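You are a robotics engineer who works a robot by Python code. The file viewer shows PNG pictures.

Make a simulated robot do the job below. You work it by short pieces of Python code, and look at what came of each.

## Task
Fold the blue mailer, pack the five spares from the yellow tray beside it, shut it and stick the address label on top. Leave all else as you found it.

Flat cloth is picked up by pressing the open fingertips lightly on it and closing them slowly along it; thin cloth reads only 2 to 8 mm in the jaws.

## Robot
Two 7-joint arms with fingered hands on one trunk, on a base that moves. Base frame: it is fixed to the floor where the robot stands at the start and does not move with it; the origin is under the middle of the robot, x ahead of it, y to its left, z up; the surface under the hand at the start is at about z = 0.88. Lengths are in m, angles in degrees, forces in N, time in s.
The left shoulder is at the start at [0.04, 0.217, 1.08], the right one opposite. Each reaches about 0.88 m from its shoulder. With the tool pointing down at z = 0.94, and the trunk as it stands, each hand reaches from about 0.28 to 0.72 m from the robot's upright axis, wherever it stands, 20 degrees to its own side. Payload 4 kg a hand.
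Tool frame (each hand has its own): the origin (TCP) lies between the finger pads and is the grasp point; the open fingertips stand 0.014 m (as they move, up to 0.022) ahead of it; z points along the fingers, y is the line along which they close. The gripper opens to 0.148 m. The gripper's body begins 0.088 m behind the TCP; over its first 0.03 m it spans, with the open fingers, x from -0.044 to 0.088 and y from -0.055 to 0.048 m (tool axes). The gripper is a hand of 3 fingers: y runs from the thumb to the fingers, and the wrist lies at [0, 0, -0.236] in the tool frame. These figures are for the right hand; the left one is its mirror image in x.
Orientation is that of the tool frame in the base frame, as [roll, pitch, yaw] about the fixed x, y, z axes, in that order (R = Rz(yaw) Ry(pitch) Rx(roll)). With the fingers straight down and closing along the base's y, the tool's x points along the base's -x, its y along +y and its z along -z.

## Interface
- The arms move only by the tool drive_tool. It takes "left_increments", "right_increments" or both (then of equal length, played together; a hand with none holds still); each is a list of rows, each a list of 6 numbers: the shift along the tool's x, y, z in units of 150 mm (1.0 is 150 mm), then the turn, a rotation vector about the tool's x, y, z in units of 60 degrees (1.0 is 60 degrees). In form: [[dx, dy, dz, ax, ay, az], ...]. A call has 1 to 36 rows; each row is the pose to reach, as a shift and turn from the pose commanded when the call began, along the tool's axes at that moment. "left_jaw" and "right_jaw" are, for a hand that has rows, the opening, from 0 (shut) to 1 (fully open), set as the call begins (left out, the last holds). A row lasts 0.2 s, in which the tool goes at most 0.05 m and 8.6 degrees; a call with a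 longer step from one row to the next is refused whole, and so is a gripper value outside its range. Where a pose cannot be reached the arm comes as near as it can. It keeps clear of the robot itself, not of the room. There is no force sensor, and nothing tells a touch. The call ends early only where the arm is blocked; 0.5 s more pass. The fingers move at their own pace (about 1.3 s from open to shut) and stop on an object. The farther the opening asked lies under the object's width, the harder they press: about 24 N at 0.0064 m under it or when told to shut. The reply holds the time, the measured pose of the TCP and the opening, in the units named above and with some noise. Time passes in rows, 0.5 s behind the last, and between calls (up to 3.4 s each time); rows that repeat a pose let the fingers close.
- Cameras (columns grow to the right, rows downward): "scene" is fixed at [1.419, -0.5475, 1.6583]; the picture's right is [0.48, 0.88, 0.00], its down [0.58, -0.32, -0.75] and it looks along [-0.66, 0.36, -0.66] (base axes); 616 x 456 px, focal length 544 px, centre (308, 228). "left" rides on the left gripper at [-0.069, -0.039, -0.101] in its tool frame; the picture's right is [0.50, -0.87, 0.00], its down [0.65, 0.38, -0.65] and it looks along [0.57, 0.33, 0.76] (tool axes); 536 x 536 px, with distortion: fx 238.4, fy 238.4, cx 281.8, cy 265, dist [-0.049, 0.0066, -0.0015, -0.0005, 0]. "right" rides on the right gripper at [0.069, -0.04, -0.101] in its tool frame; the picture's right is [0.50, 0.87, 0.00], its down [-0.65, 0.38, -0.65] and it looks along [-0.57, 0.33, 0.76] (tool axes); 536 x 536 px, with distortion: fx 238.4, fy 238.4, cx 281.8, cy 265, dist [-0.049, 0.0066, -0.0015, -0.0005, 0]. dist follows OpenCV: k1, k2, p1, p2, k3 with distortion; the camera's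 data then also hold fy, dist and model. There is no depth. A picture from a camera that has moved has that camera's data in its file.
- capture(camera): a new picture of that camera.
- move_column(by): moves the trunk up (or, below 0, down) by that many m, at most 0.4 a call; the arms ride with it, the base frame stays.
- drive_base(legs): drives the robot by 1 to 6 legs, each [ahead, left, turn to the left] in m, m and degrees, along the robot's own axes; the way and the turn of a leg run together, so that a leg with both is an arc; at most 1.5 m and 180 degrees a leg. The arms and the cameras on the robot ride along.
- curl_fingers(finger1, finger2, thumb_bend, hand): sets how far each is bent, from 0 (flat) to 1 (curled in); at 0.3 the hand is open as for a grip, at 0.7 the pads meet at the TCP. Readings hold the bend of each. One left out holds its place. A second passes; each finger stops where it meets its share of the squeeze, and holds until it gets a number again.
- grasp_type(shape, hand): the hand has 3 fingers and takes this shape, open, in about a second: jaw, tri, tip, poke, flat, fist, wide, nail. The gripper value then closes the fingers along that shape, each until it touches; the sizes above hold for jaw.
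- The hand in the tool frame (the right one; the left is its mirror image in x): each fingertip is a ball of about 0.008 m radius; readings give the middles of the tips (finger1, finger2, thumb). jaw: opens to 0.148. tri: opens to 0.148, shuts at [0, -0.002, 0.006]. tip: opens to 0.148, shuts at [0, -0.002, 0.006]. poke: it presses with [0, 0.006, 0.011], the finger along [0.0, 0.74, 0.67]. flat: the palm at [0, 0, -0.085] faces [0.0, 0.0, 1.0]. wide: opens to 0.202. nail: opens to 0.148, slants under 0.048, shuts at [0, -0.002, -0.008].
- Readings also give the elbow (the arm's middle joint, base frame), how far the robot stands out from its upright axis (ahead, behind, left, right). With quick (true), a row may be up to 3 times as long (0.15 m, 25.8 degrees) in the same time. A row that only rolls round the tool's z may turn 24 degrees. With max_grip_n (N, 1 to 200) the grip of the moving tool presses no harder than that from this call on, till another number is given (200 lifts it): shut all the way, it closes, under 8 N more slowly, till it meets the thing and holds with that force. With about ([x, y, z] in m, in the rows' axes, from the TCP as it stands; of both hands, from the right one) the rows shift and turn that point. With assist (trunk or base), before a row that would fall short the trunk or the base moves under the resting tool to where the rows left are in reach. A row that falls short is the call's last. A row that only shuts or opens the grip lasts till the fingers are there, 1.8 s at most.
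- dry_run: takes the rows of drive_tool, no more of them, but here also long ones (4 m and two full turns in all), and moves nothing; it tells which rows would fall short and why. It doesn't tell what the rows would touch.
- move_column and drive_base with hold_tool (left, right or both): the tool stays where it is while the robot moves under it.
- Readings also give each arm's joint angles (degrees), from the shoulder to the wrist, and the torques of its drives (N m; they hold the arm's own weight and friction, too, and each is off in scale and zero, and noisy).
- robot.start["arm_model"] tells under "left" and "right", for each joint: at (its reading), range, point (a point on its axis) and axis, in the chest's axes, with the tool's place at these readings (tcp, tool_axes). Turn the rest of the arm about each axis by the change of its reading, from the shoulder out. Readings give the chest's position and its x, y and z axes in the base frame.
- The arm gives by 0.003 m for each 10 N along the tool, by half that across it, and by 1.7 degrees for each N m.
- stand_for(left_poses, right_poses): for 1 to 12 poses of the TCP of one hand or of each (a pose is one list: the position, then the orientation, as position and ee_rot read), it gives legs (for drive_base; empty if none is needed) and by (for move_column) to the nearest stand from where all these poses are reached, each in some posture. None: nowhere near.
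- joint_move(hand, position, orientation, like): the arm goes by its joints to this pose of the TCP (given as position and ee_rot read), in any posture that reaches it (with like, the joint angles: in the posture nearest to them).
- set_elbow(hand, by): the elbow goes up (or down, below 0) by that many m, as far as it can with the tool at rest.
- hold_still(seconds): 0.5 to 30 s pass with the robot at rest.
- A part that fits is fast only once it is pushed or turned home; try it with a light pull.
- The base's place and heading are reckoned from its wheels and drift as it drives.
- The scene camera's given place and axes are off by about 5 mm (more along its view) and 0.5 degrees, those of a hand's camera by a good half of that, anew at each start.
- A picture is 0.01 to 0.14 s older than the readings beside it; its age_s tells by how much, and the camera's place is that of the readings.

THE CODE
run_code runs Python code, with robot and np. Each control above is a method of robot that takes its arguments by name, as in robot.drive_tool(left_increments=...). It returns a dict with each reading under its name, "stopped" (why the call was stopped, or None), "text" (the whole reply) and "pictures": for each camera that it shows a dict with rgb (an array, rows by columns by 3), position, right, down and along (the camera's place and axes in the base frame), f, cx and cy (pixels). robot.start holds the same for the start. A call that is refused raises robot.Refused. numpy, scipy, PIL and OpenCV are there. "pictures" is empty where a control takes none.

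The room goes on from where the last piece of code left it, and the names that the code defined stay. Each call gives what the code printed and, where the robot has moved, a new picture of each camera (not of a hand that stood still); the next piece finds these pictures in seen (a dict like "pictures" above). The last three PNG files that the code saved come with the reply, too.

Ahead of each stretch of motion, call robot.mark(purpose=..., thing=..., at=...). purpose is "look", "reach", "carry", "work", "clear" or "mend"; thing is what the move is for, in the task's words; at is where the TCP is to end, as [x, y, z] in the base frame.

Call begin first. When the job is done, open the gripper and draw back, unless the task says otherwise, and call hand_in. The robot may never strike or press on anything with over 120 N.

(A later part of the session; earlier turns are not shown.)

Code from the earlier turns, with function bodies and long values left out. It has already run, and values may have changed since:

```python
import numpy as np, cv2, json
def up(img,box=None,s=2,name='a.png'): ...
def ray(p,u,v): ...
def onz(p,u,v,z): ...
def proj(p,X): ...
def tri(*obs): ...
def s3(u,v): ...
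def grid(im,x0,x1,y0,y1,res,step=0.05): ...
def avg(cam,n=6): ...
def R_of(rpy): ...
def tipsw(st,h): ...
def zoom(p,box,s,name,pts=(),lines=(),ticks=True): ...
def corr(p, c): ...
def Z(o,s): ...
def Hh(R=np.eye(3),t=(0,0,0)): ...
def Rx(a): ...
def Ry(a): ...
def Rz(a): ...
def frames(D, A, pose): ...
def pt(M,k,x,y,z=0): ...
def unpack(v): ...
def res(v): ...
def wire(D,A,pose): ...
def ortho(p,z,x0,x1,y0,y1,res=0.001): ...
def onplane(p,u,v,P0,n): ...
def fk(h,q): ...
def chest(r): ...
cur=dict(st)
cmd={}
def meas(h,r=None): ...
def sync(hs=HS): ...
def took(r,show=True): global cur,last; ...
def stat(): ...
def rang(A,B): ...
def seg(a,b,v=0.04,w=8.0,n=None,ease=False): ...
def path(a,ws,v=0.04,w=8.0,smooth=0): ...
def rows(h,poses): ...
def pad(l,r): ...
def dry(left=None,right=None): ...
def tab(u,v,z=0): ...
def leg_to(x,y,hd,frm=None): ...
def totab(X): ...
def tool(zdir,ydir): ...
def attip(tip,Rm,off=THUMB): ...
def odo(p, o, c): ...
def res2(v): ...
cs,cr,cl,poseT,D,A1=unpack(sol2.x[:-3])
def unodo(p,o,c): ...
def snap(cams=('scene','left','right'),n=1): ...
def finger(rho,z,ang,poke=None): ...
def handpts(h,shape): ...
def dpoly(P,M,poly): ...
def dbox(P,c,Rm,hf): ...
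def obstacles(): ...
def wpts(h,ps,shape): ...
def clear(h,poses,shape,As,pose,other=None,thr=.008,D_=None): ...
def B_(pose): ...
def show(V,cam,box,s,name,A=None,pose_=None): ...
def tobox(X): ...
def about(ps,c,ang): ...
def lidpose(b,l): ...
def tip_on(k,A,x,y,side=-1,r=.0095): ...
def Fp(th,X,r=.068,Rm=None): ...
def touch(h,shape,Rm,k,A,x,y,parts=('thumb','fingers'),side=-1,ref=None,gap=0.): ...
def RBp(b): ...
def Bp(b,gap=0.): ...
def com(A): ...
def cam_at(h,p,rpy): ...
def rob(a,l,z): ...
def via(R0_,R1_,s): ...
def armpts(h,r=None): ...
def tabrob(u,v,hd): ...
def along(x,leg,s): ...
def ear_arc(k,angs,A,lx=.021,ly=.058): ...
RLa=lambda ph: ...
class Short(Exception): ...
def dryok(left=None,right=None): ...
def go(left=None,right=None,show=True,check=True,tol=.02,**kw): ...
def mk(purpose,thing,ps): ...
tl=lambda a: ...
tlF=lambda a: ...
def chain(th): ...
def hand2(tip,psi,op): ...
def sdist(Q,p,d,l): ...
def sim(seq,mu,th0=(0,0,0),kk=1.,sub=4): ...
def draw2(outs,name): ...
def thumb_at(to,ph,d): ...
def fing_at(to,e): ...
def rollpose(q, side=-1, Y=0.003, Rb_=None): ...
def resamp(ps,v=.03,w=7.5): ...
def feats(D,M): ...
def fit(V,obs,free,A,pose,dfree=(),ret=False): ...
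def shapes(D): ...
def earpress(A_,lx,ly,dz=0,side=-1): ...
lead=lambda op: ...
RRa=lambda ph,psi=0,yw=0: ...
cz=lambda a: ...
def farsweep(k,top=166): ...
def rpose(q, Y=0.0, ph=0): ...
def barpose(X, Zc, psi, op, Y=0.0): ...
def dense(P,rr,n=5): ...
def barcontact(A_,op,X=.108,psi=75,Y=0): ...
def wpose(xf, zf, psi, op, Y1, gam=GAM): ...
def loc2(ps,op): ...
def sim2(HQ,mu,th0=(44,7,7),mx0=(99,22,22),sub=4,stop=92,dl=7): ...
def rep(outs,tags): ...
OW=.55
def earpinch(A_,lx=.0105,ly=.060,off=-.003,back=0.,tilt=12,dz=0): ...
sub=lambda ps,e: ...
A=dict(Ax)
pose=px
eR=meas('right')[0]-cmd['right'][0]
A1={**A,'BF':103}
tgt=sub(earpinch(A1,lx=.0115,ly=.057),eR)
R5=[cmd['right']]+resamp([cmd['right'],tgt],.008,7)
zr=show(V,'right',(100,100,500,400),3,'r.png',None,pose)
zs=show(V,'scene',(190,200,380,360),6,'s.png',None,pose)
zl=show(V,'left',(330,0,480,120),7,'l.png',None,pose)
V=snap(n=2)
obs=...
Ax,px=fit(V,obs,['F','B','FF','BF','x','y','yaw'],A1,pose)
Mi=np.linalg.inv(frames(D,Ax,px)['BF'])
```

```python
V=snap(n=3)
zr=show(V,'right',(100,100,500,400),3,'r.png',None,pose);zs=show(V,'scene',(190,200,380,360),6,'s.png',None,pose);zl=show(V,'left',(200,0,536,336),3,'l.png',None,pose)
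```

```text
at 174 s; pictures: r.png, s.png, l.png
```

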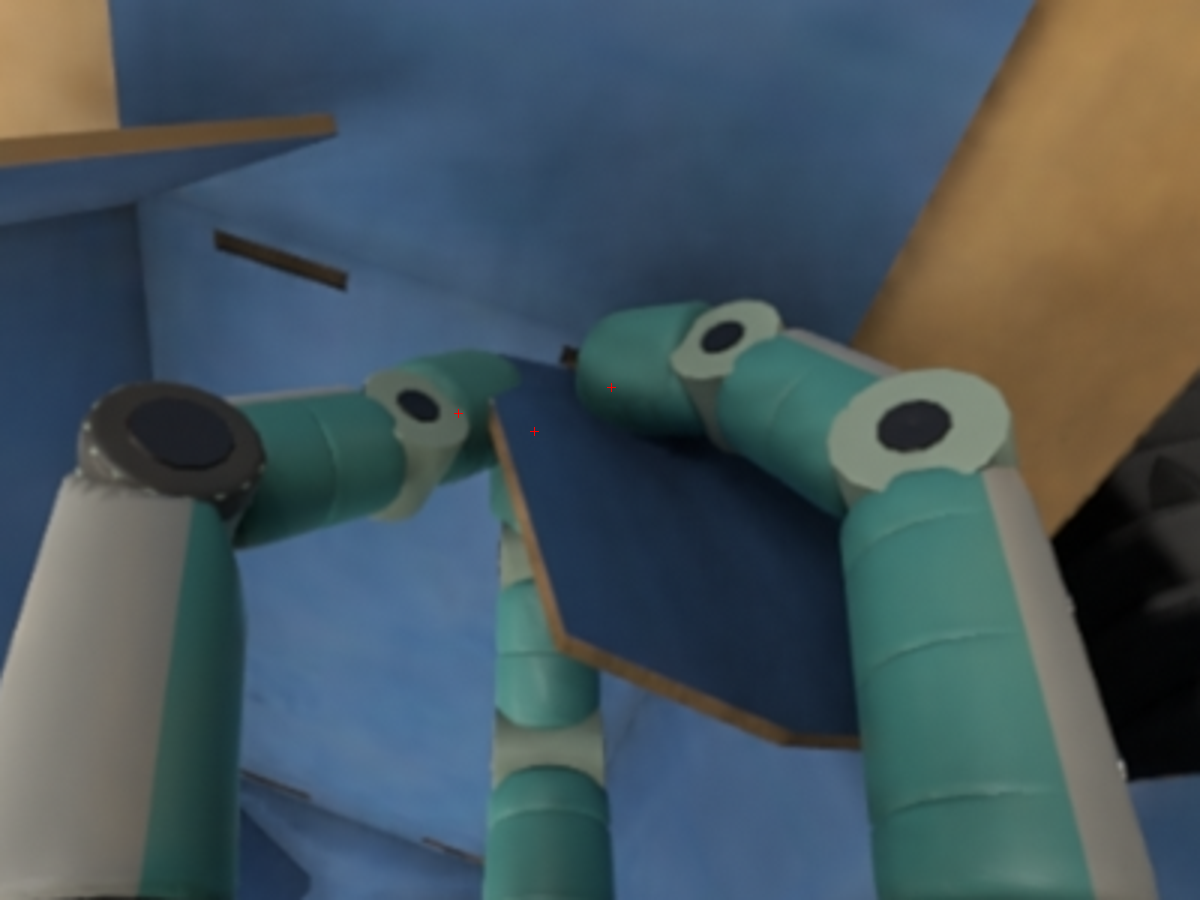

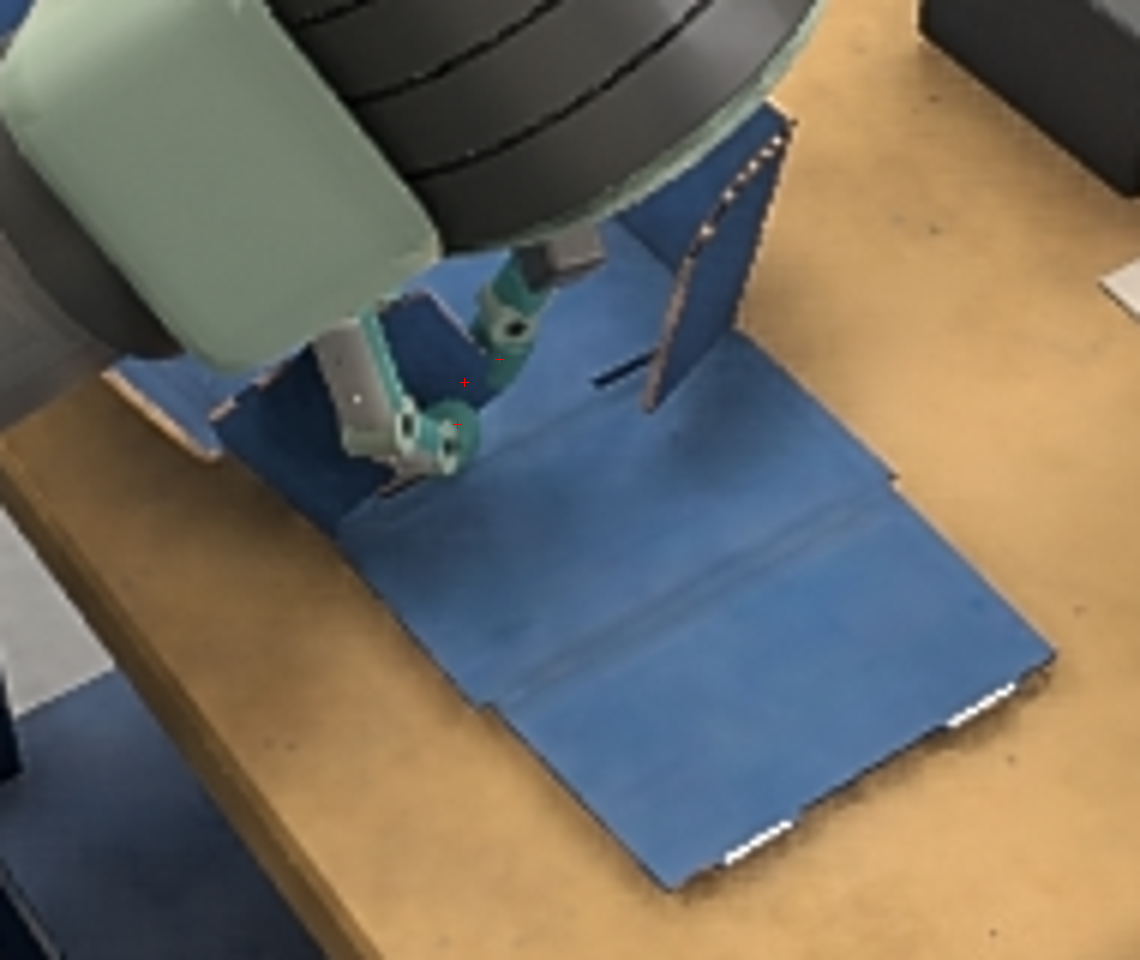

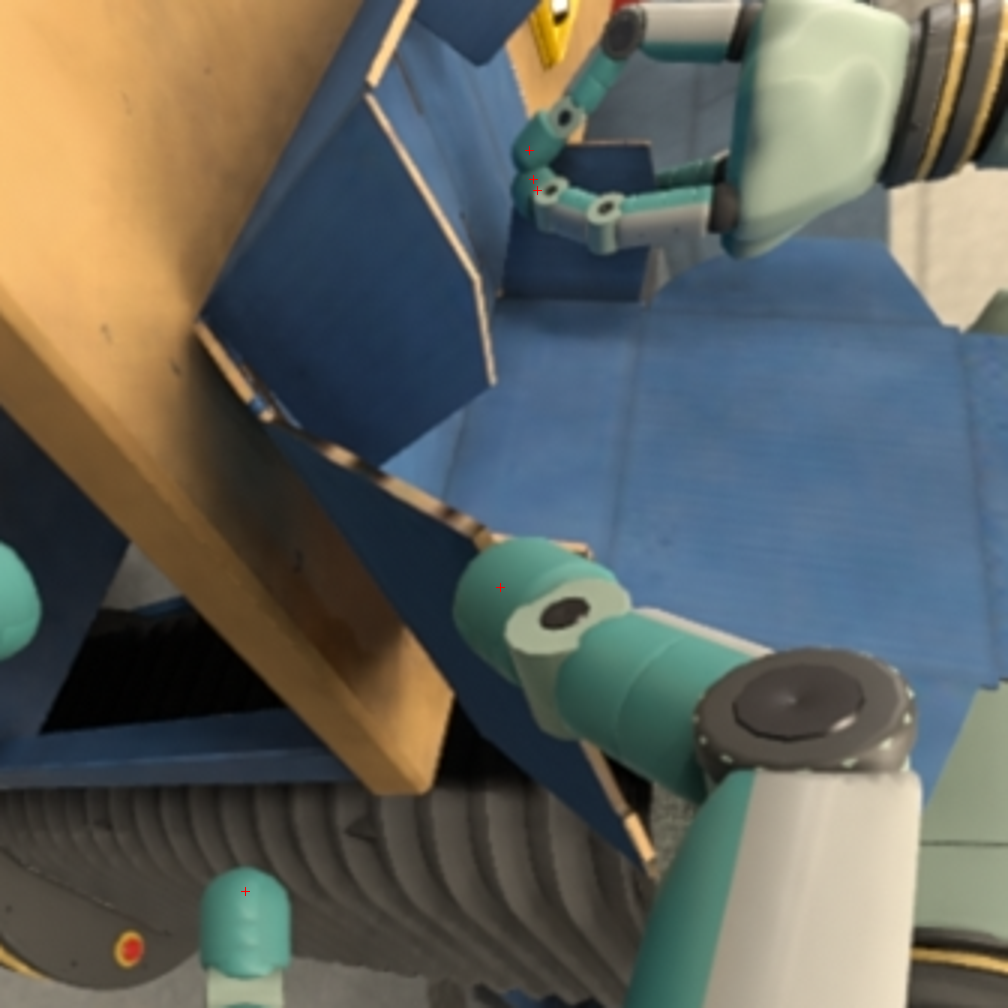

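```python
obs={'right':{'slFL':zr(281,260),'FF1m':zr(335,126),'BF2m':zr(562,642),'BF3m':zr(788,738)},
 'scene':{'iF2':zs(670,890),'iF3':zs(1057,653),'oF2':zs(479,711),'oF3':zs(897,476),'BF4m':zs(212,416),'FF1m':zs(648,410)},'left':{'BF2m':zl(650,144),'FN4m':zl(369,96),'FN3m':zl(478,278),'FN2m':zl(493,383),'oN1m':zl(200,324)}}
Ax,px=fit(V,obs,['F','B','FN','FF','BF','x','y','z','yaw','ry','rx'],{**A1,'BF':88,'ry':-1,'rx':0},pose)
print(tobox(px[:3]))
Me=frames(D,Ax,px)['BF'];Mi=np.linalg.inv(Me);print([(Mi@[*p,1])[:3].round(4) for p in tipsw(cur,'right')])
Hm=np.eye(4);Hm[:3,3],Hm[:3,:3]=meas('right');REL=Mi@Hm
pose=np.array([px[0],px[1],.8826,px[3]]);bx,Rb=B_(pose);A={**Ax,'rx':0,'ry':0}
def carry(a):
    H=frames(D,a,pose)['BF']@REL;return H[:3,3],H[:3,:3]
car=[{**A,'B':b,'BF':t} for b,t in zip(np.linspace(A['B'],91,8),np.linspace(A['BF'],112,8))]
R6=[carry(a) for a in car]
for p in R6: print(tobox(p[0]).round(4),(Rb.T@p[1])[:,2].round(2),np.min([tobox(p[0]+p[1]@np.array(t))[2] for t in cur['right_fingertips']]).round(4))
clear('right',R6,.08,car,pose,thr=.012)
```

```text
fit {'F': (71.9, 1.1), 'B': (65.6, 1.2), 'FN': (74.5, 2.7), 'FF': (62.5, 0.9), 'BF': (84.1, 1.4), 'x': (0.6395, 0.0016), 'y': (-0.2681, 0.0008), 'z': (0.8849, 0.0007), 'yaw': (7.8, 0.2), 'ry': (-0.7, 0.5), 'rx': (0.4, 0.7)} rms 0.69 table [0.1849 0.1417 0.8849]
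[-0.0034 -0.0057  0.0023]
[array([ 0.0127,  0.0546, -0.006 ]), array([0.0114, 0.064 , 0.0062]), array([0.008 , 0.077 , 0.0075])]
[ 0.1171 -0.0271  0.0378] [ 0.03  0.23 -0.97] 0.0338
[ 0.1127 -0.0251  0.0343] [ 0.05  0.17 -0.98] 0.0312
[ 0.1083 -0.0237  0.0305] [ 0.06  0.11 -0.99] 0.0283
[ 0.104  -0.0228  0.0267] [ 0.07  0.05 -1.  ] 0.0252
[ 0.0997 -0.0225  0.0228] [ 0.09 -0.01 -1.  ] 0.0206
[ 0.0955 -0.0227  0.0189] [ 0.1  -0.06 -0.99] 0.0159
[ 0.0915 -0.0235  0.0152] [ 0.11 -0.12 -0.99] 0.0112
[ 0.0876 -0.0248  0.0116] [ 0.12 -0.17 -0.98] 0.0068
   right ('thumb', 'BF') min -2.6 mm at 2 rows 0 - 7
   right ('fingers', 'BF') min -9.5 mm at 0 rows 0 - 7
   right ('thumb', 'base') min -6.5 mm at 7 rows 3 - 7
   right ('fingers', 'base') min -3.4 mm at 7 rows 3 - 7
   right ('thumb', 'table') min -3.9 mm at 7 rows 4 - 7
   right ('fingers', 'oF') min 11.4 mm at 5 rows 4 - 5
   right ('fingers', 'table') min -0.8 mm at 7 rows 4 - 7
at 174 s; pictures: none, as the robot has not moved
```

```python
eR=np.array([-.0028,-.0005,.0004])
R6c=[sub(p,eR) for p in R6]
mk('work','blue mailer: back wall upright',R6c[-1])
go(None,R6c[1:7])
V=snap(n=2);Ab=car[6]
zr=show(V,'right',(0,0,536,536),2,'r.png',Ab,pose);zl=show(V,'left',(200,0,536,336),3,'l.png',Ab,pose);zs=show(V,'scene',(90,80,390,360),4,'s.png',Ab,pose)
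```

```text
left [ 0.3474 -0.2346  0.9581] [-119.7, 0.0, -96.1] err mm [-0.2  1.9 -0. ] deg [0.3 0.2 0.1] gap 0.0809 bend [0.48, 0.48, 0.48] 
   q [90.8, 51.5, -92.8, 65.2, -63.7, 109.4, -127.5] tau [16.03, -0.02, 5.39, -0.06, 0.32, 0.29, 0.1] elb [0.1501, -0.497, 1.0885]
right [ 0.7327 -0.2786  0.8985] [171.7, -5.3, 16.8] err mm [-3.5 -0.2  1.1] deg [-0.6  0.1 -0.5] gap 0.0194 bend [0.67, 0.75, 0.64] 
   q [123.0, 21.4, -126.4, 110.3, -83.7, 81.3, 39.2] tau [11.7, -0.74, 6.71, -2.02, 0.4, -0.52, 0.15] elb [0.9463, -0.3233, 1.2599]
t 175.4 chest [0.6716, -0.7059, 1.0856]
at 175 s; pictures: scene, right, r.png, l.png, s.png
```

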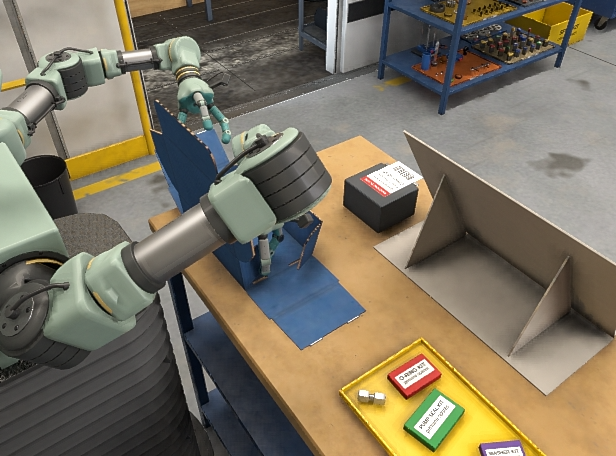

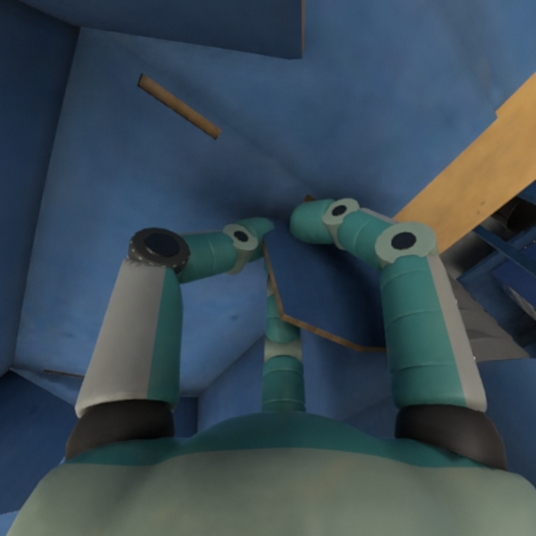

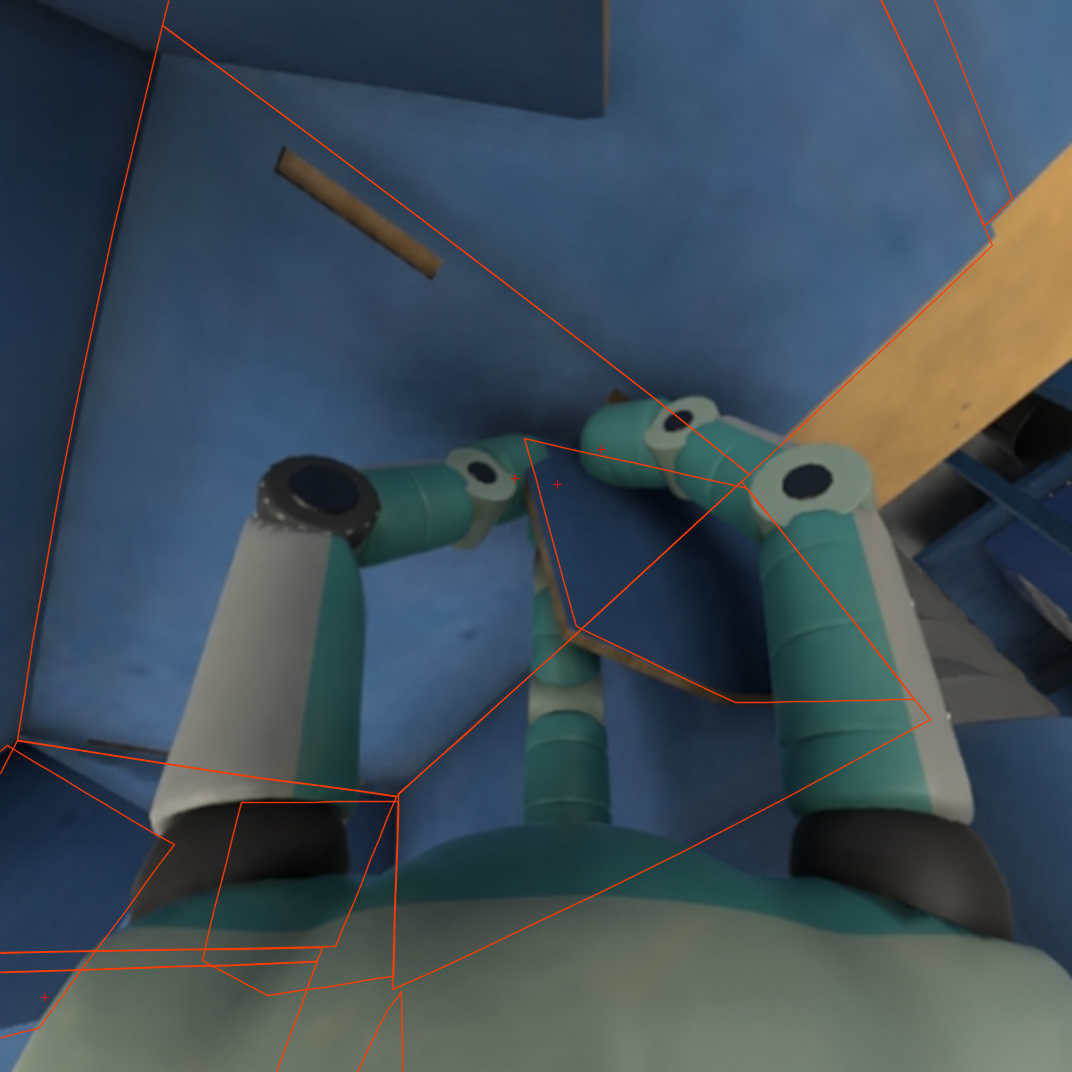

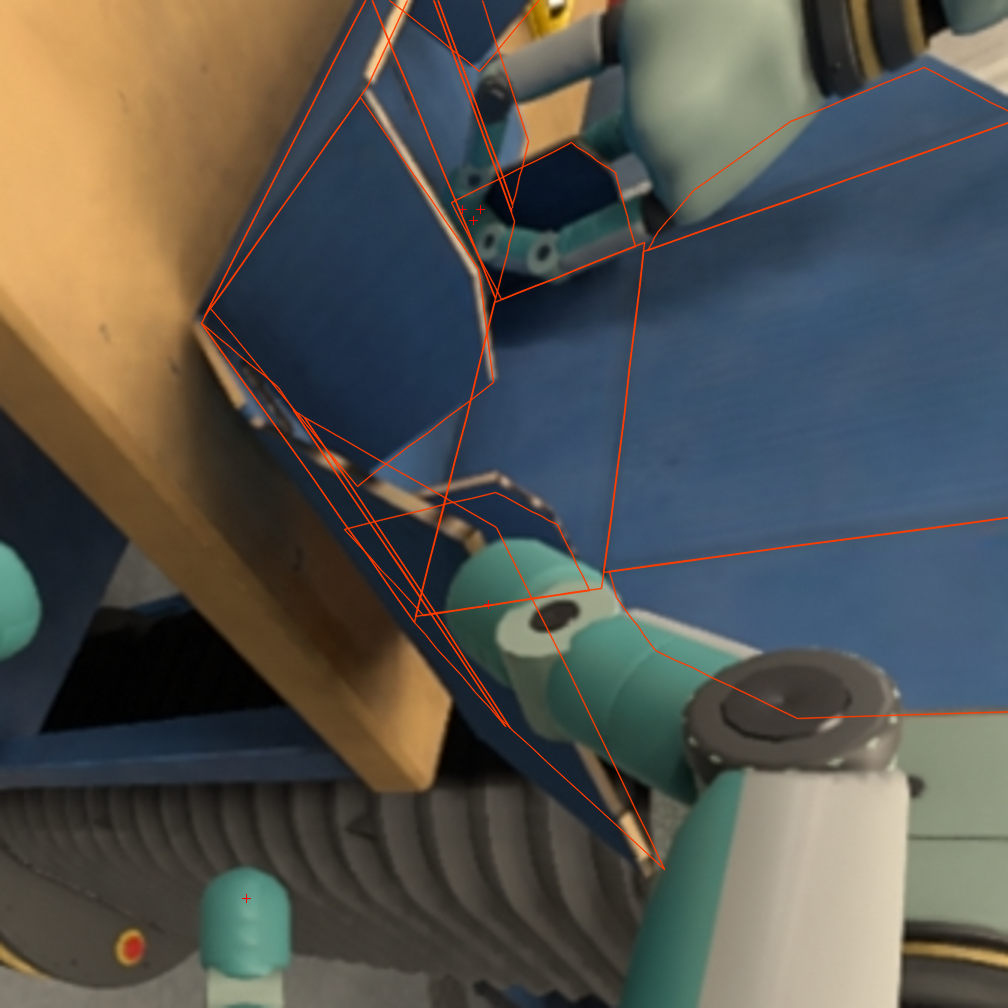

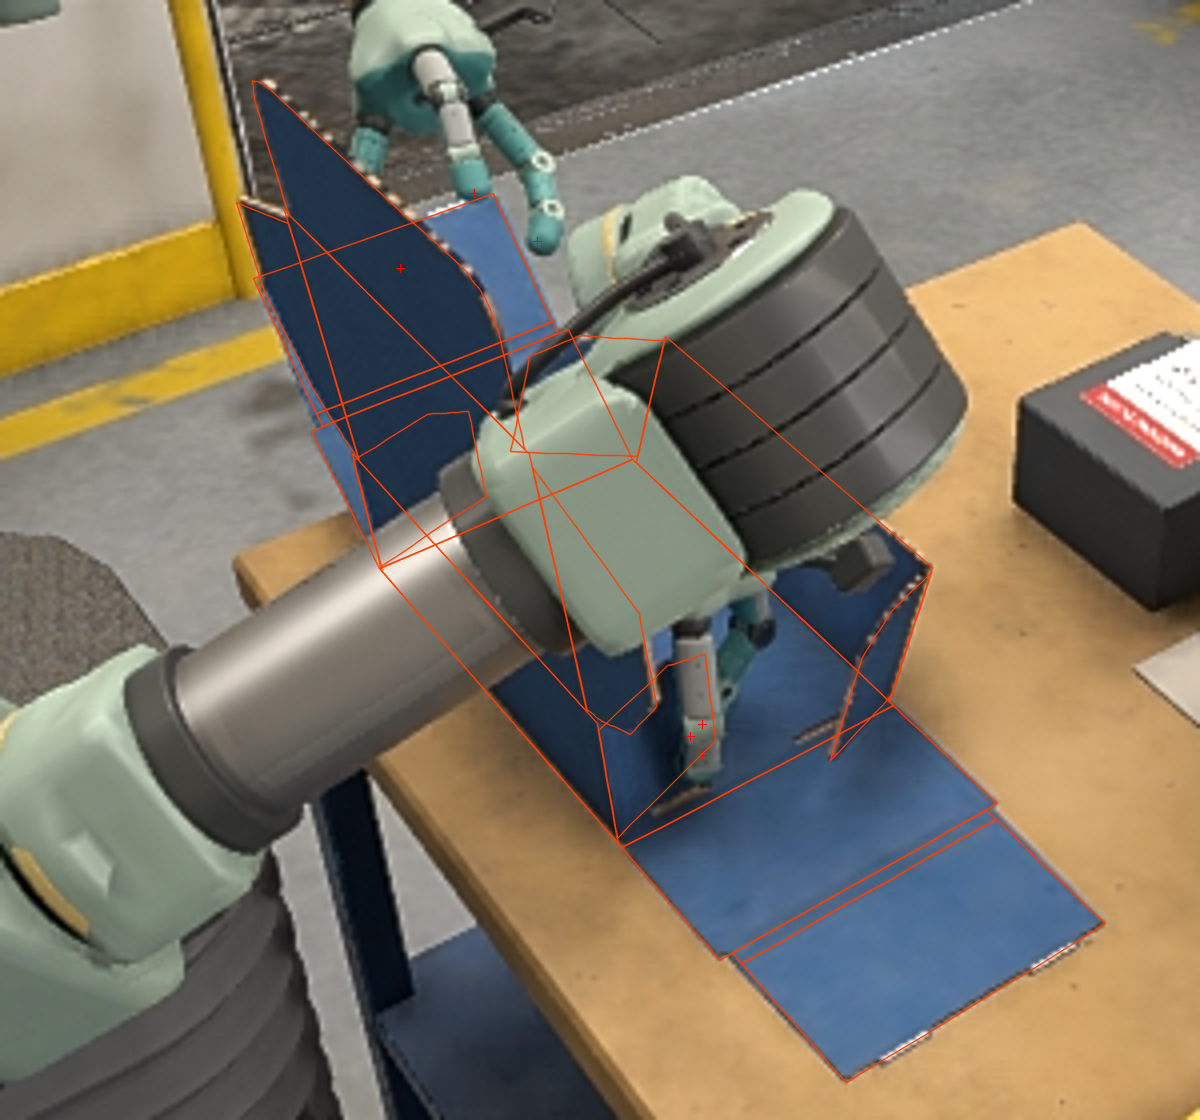

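```python
A=dict(car[6]);A['BN']=85
hold=(R6c[7][0]+[0,0,-.012],R6c[7][1])
mk('work','blue mailer: floor held down',hold)
go(None,resamp([cmd['right'],hold],.006),tol=.025)
V=snap(n=2);print(cur['right_fingertips'],[tobox(p).round(4) for p in tipsw(cur,'right')]);print([tobox(p).round(4) for p in tipsw(cur,'left')])
zr=show(V,'right',(0,0,536,536),2,'r.png',car[7],pose);zl=show(V,'left',(200,0,536,336),3,'l.png',{**car[7],'BN':88},pose)
```

```text
left [ 0.3474 -0.2354  0.9596] [-119.8, 0.1, -96.1] err mm [-0.2  1.1  1.5] deg [0.2 0.2 0.2] gap 0.0814 bend [0.48, 0.48, 0.48] 
   q [90.8, 51.2, -92.9, 64.8, -63.8, 109.6, -127.8] tau [16.18, -0.06, 4.77, 0.04, 0.41, 0.54, -0.02] elb [0.1528, -0.4953, 1.086]
right [ 0.7303 -0.2786  0.8938] [169.1, -5.0, 20.3] err mm [-2.2  1.6 12. ] deg [0.3 0.3 0.3] gap 0.021 bend [0.67, 0.76, 0.64] 
   q [121.2, 19.9, -126.5, 107.2, -82.6, 83.3, 33.0] tau [5.12, -3.71, 2.87, 0.74, 0.69, -2.9, -0.08] elb [0.935, -0.3182, 1.2536]
t 176.4 chest [0.6712, -0.7081, 1.0841]
[[0.017, 0.0032, 0.0028], [0.0042, -0.0011, 0.0002], [-0.0003, -0.0091, -0.0013]] [array([ 0.106 , -0.0226,  0.0105]), array([ 0.0924, -0.0208,  0.0112]), array([ 0.0863, -0.0138,  0.0107])]
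[array([-0.2811,  0.1138,  0.053 ]), array([-0.3017,  0.0326,  0.0537]), array([-0.2556,  0.0652,  0.1164])]
at 176 s; pictures: scene, right, r.png, l.png
```

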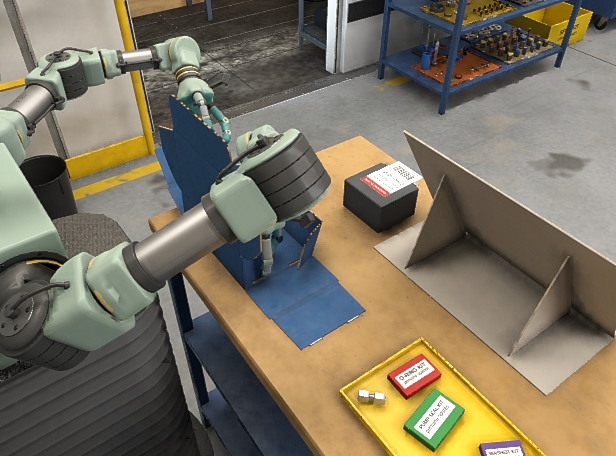

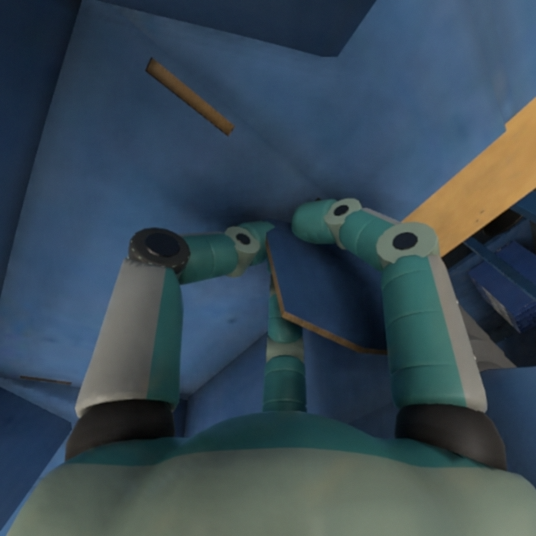

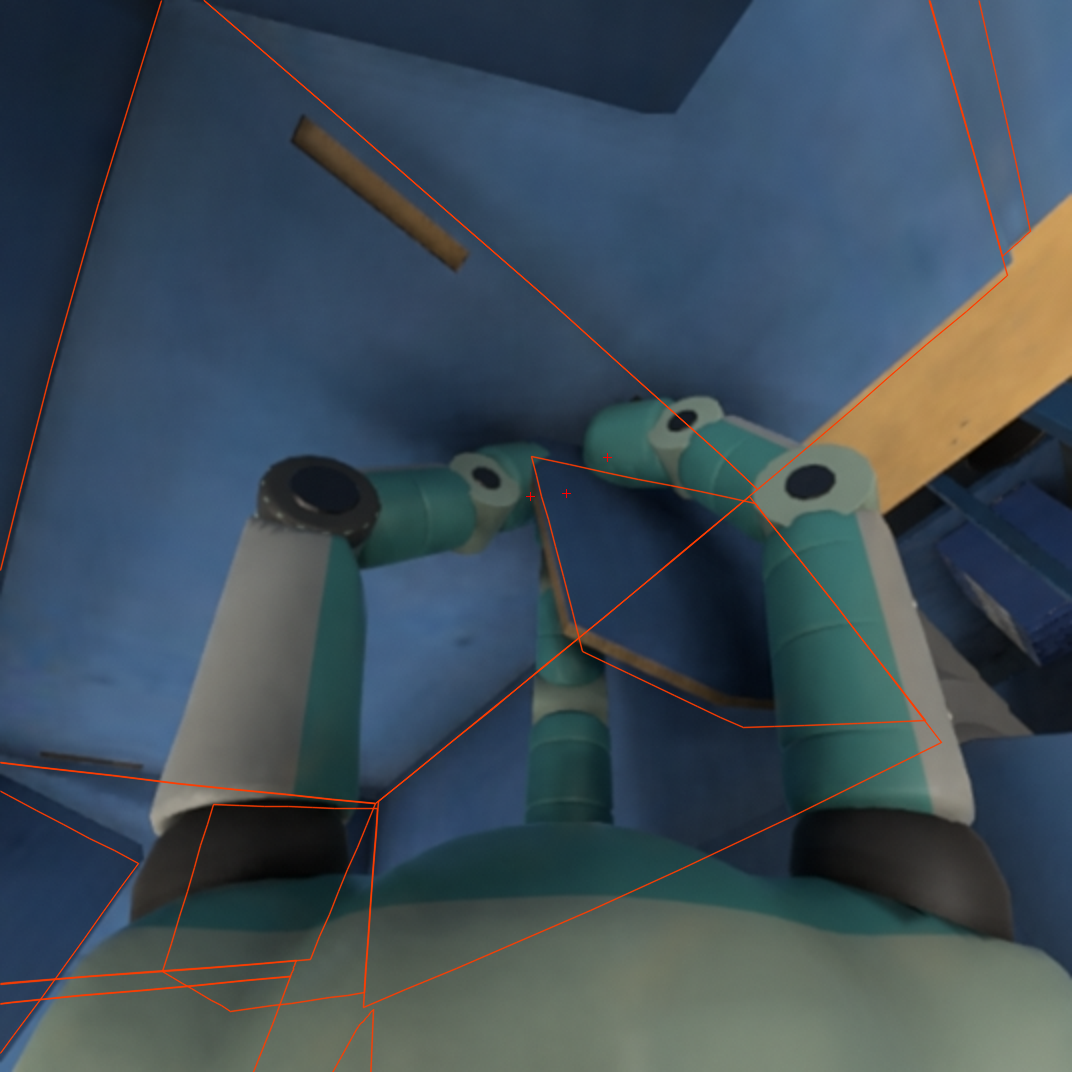

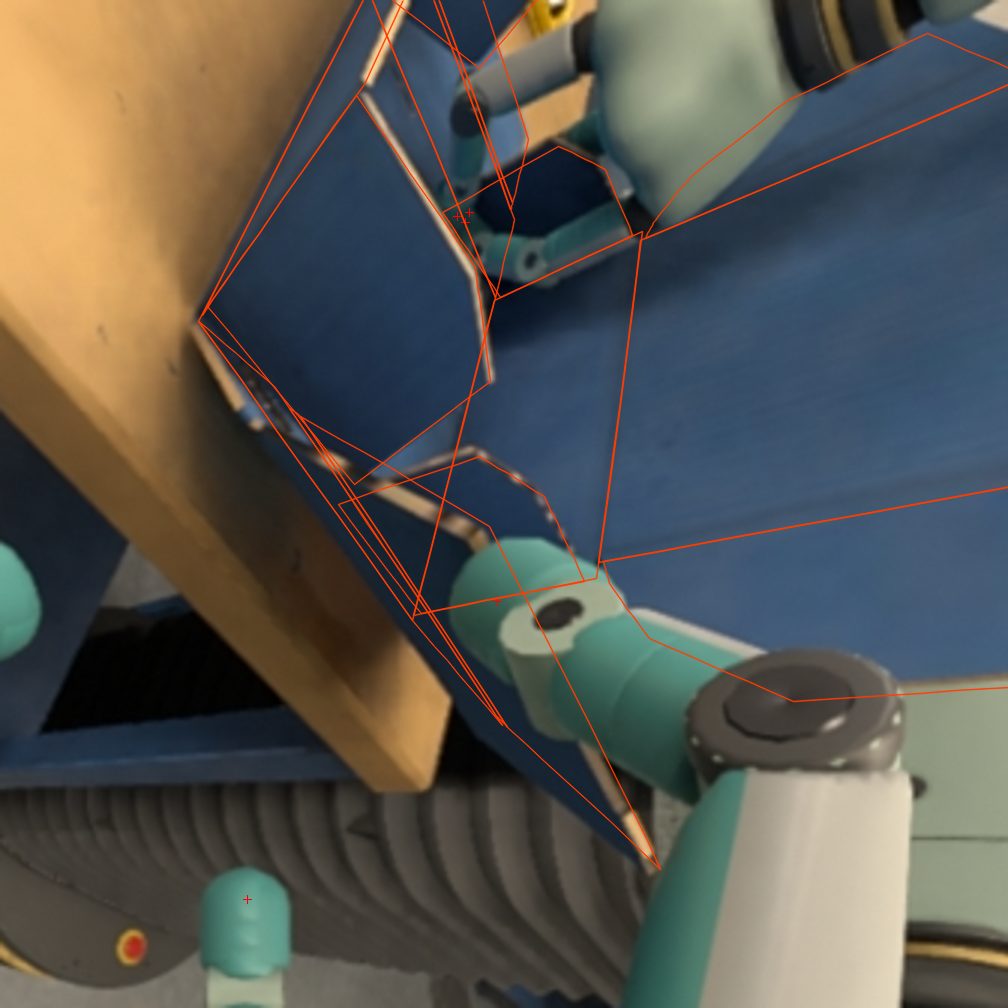

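```python
zs=show(V,'scene',(150,80,260,170),8,'s.png',None,pose)
zl2=show(V,'left',(250,90,440,310),5,'l.png',None,pose)
```

```text
at 176 s; pictures: s.png, l.png
```

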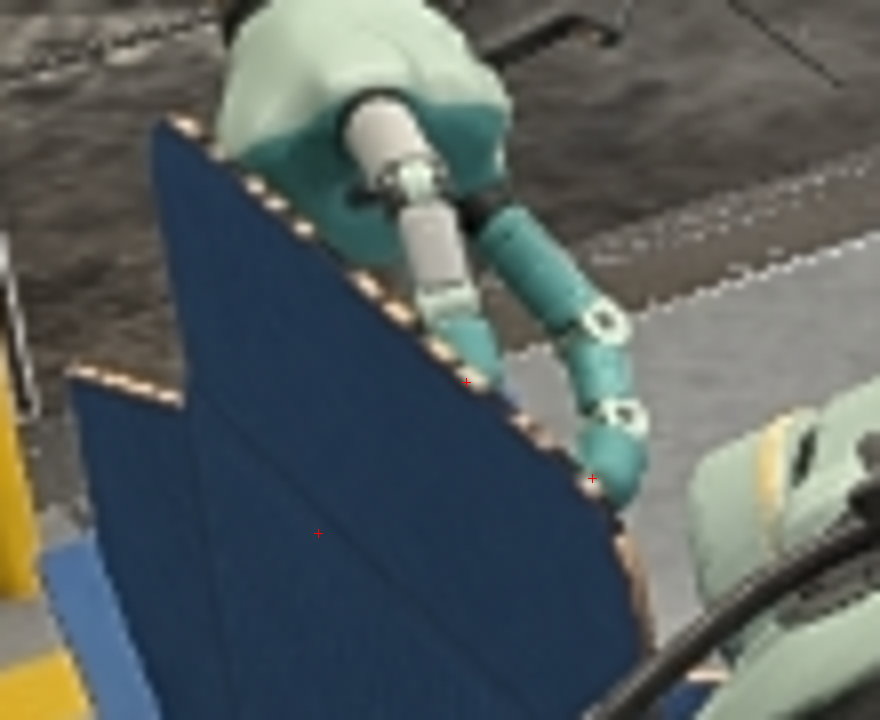

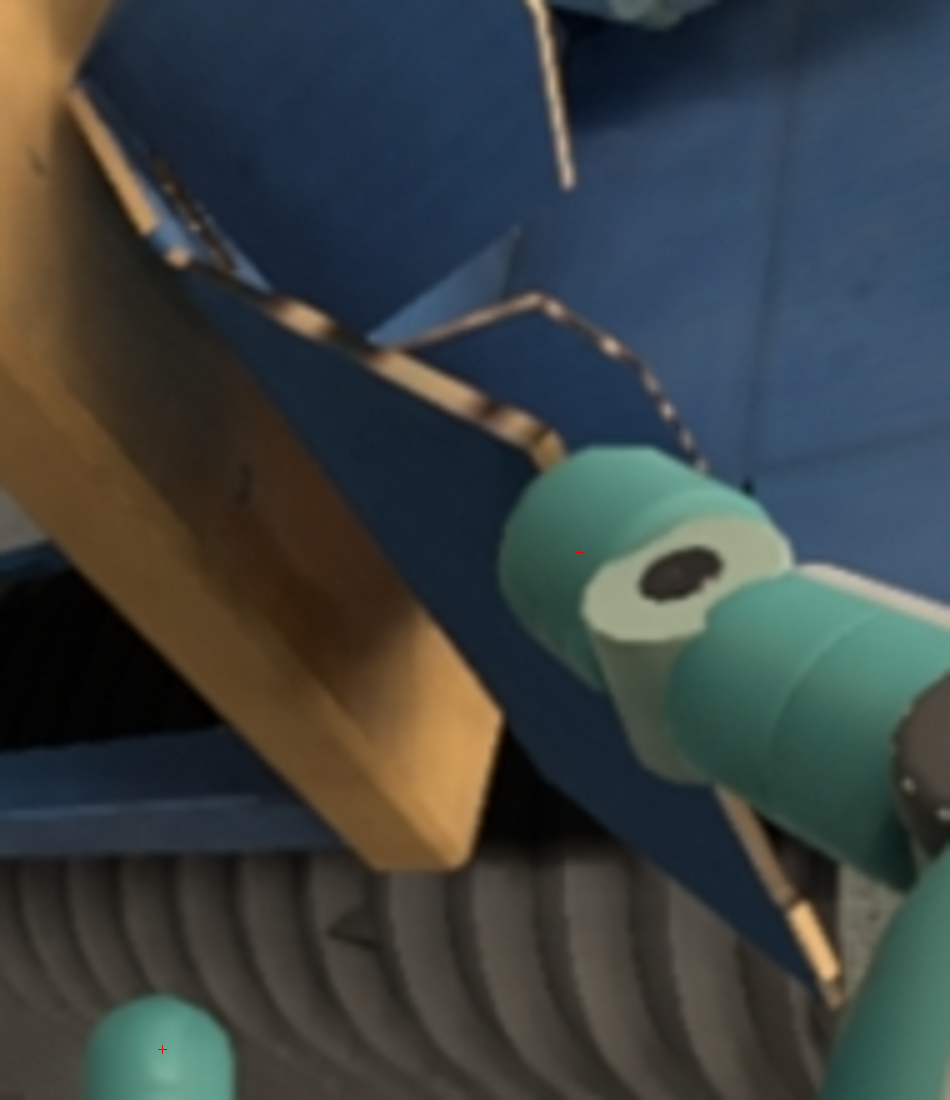

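```python
A=dict(car[7]);A.update(B=92,BN=90,oN=38,sN=5,iN=5)
eL=np.array([0,.0015,.001])
wseq=[(-.189,.045,60,.114),(-.183,.026,60,.114),(-.16,.034,60,.114),(-.135,.049,60,.115),(-.11,.061,60,.115),(-.08,.067,60,.115),(-.055,.069,61,.116),(-.035,.068,62,.116),(-.022,.066,62,.116),(-.016,.064,60,.104),(-.0135,.062,56,.0935),(-.0128,.061,47,.0935),(-.0128,.06,38,.0935),(-.0128,.059,29,.0935),(-.0128,.057,21,.0935),(-.0128,.055,13,.0935),(-.0128,.052,6,.0935)]
WP=[sub(wpose(x,z,p,OW,y),eL) for x,z,p,y in wseq]
L6=resamp([cmd['left']]+WP[:3],.013)+resamp(WP[2:9],.02)
clear('left',L6[:4],OW,A,pose)
mk('work','blue mailer: near side wall',L6[-1])
go(L6,tol=.025)
V=snap(n=2);Ab={**A,'oN':90,'sN':18,'iN':18,'FN':90};print([tobox(p).round(4) for p in tipsw(cur,'left')])
zr=show(V,'right',(0,200,300,500),3,'r.png',Ab,pose);zl=show(V,'left',(0,0,536,536),2,'l.png',Ab,pose)
```

```text
left ('thumb', 'iN') min 2.0 mm at 3 rows 0 - 3
left [ 0.5042 -0.213   0.9744] [-118.0, 0.0, -99.5] err mm [0.8 0.7 2.5] deg [-0.   0.3  0.1] gap 0.0814 bend [0.48, 0.48, 0.48] 
   q [89.5, 40.4, -88.3, 76.9, -56.3, 88.6, -106.2] tau [17.95, -0.13, 6.32, -0.13, 0.37, 0.23, 0.0] elb [0.1972, -0.44, 1.0819]
right [ 0.7279 -0.2799  0.893 ] [169.0, -5.0, 20.4] err mm [-4.6  0.3 11.2] deg [0.2 0.3 0.2] gap 0.0214 bend [0.67, 0.76, 0.64] 
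   q [121.5, 19.8, -126.4, 107.0, -82.3, 83.7, 32.6] tau [5.38, -2.34, 2.21, 0.44, 0.37, -2.75, 0.06] elb [0.9352, -0.3192, 1.252]
t 179.7 chest [0.6737, -0.7096, 1.081]
[array([-0.1196,  0.1141,  0.0676]), array([-0.1458,  0.035 ,  0.0669]), array([-0.0988,  0.0648,  0.1321])]
at 180 s; pictures: scene, left, r.png, l.png
```

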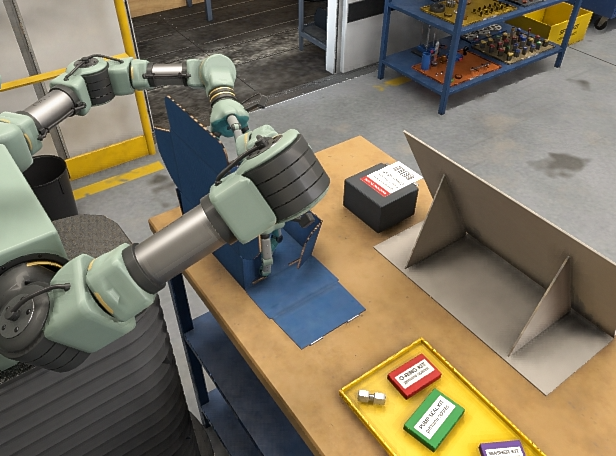

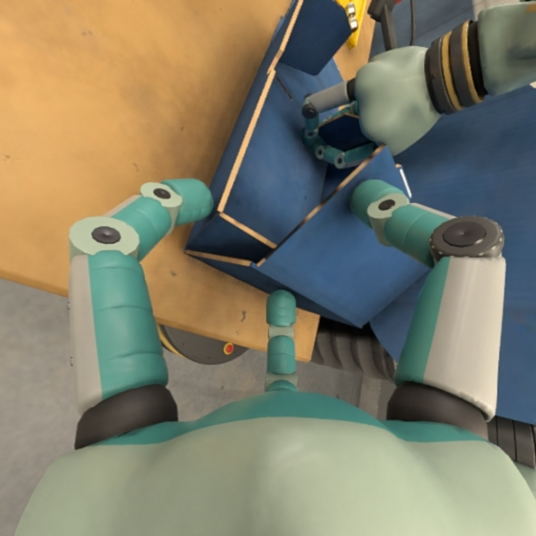

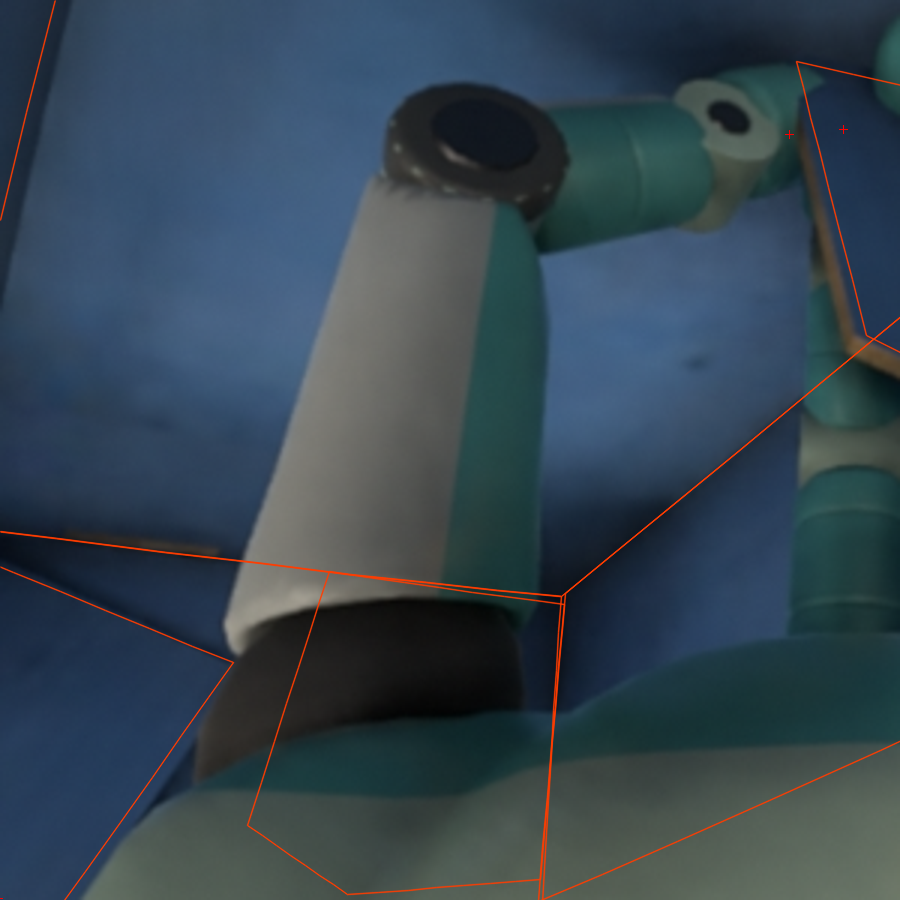

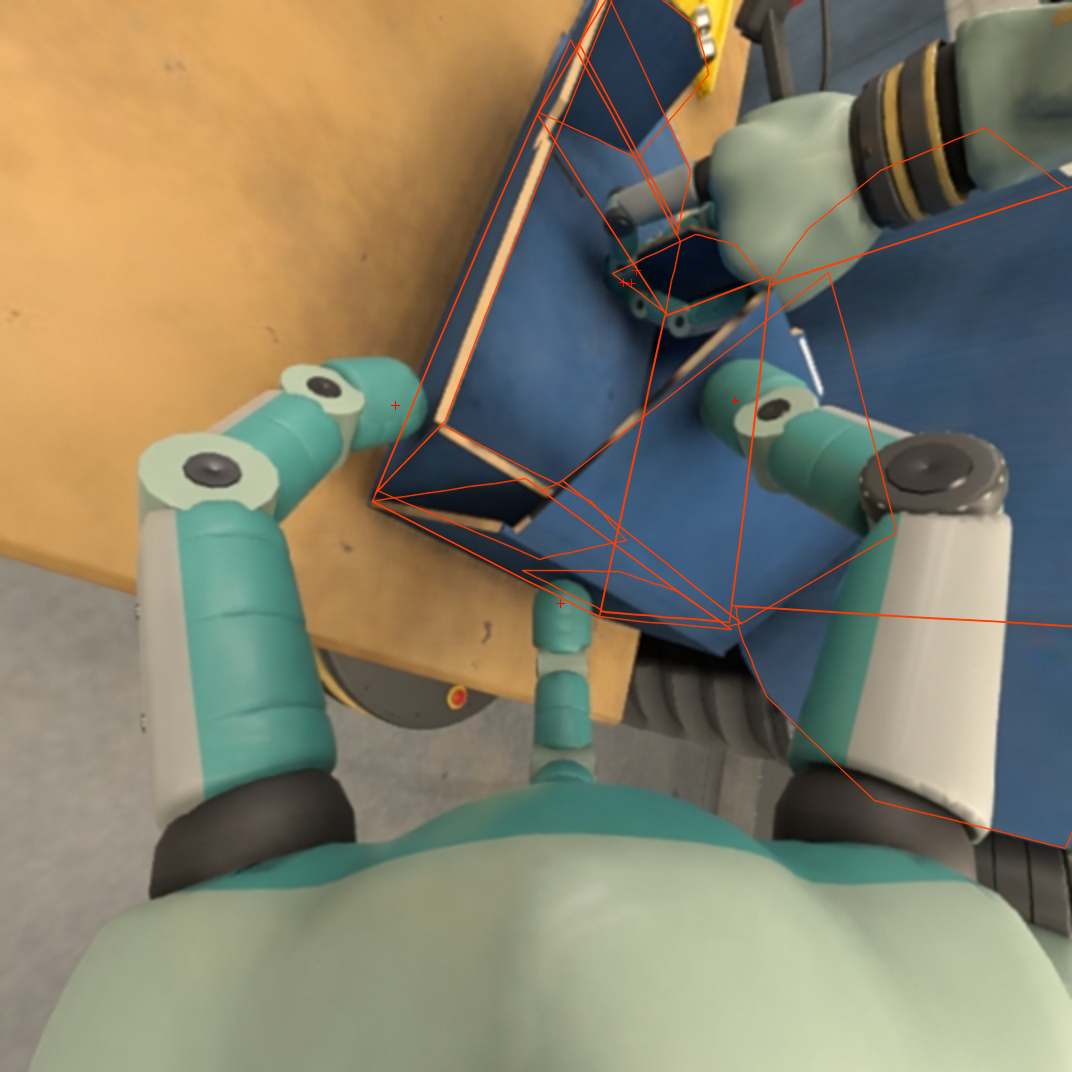

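```python
eL=np.array([.0007,.001,.002])
wseq2=[(-.0185,.065,61,.110),(-.0175,.065,60,.101),(-.0165,.064,59,.0935),(-.0138,.062,54,.093),(-.0128,.061,47,.093),(-.0128,.06,40,.093)]
WP=[sub(wpose(x,z,p,OW,y),eL) for x,z,p,y in wseq2]
mk('work','blue mailer: front wall upright, inner wall over the ears',WP[-1])
go(WP,tol=.025)
V=snap(n=2);Ab={**A,'oN':90,'sN':42,'iN':40,'FN':90,'F':88};print([tobox(p).round(4) for p in tipsw(cur,'left')])
zr=show(V,'right',(0,200,300,500),3,'r.png',Ab,pose);zl=show(V,'left',(0,0,536,536),2,'l.png',Ab,pose)
```

```text
left [ 0.5216 -0.2338  0.9628] [-139.6, 0.2, -99.3] err mm [-1.8  2.3  2. ] deg [ 0.4 -0.1  0.2] gap 0.0804 bend [0.48, 0.48, 0.48] 
   q [101.6, 38.3, -97.2, 89.8, -69.0, 81.9, -87.3] tau [17.34, -2.46, 5.89, 0.07, 0.48, 0.18, 0.14] elb [0.2085, -0.437, 1.1414]
right [ 0.7278 -0.28    0.893 ] [168.8, -5.0, 20.3] err mm [-4.7  0.2 11.2] deg [0.  0.3 0.3] gap 0.0216 bend [0.67, 0.76, 0.64] 
   q [121.4, 19.8, -126.4, 107.0, -82.3, 83.7, 32.6] tau [5.95, -1.94, 2.03, 0.51, 0.34, -2.85, -0.07] elb [0.9341, -0.3139, 1.2531]
t 181.6 chest [0.6736, -0.7095, 1.0813]
[array([-0.1147,  0.0945,  0.0595]), array([-0.1384,  0.0143,  0.0602]), array([-0.0735,  0.0377,  0.1063])]
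at 182 s; pictures: scene, left, r.png, l.png
```

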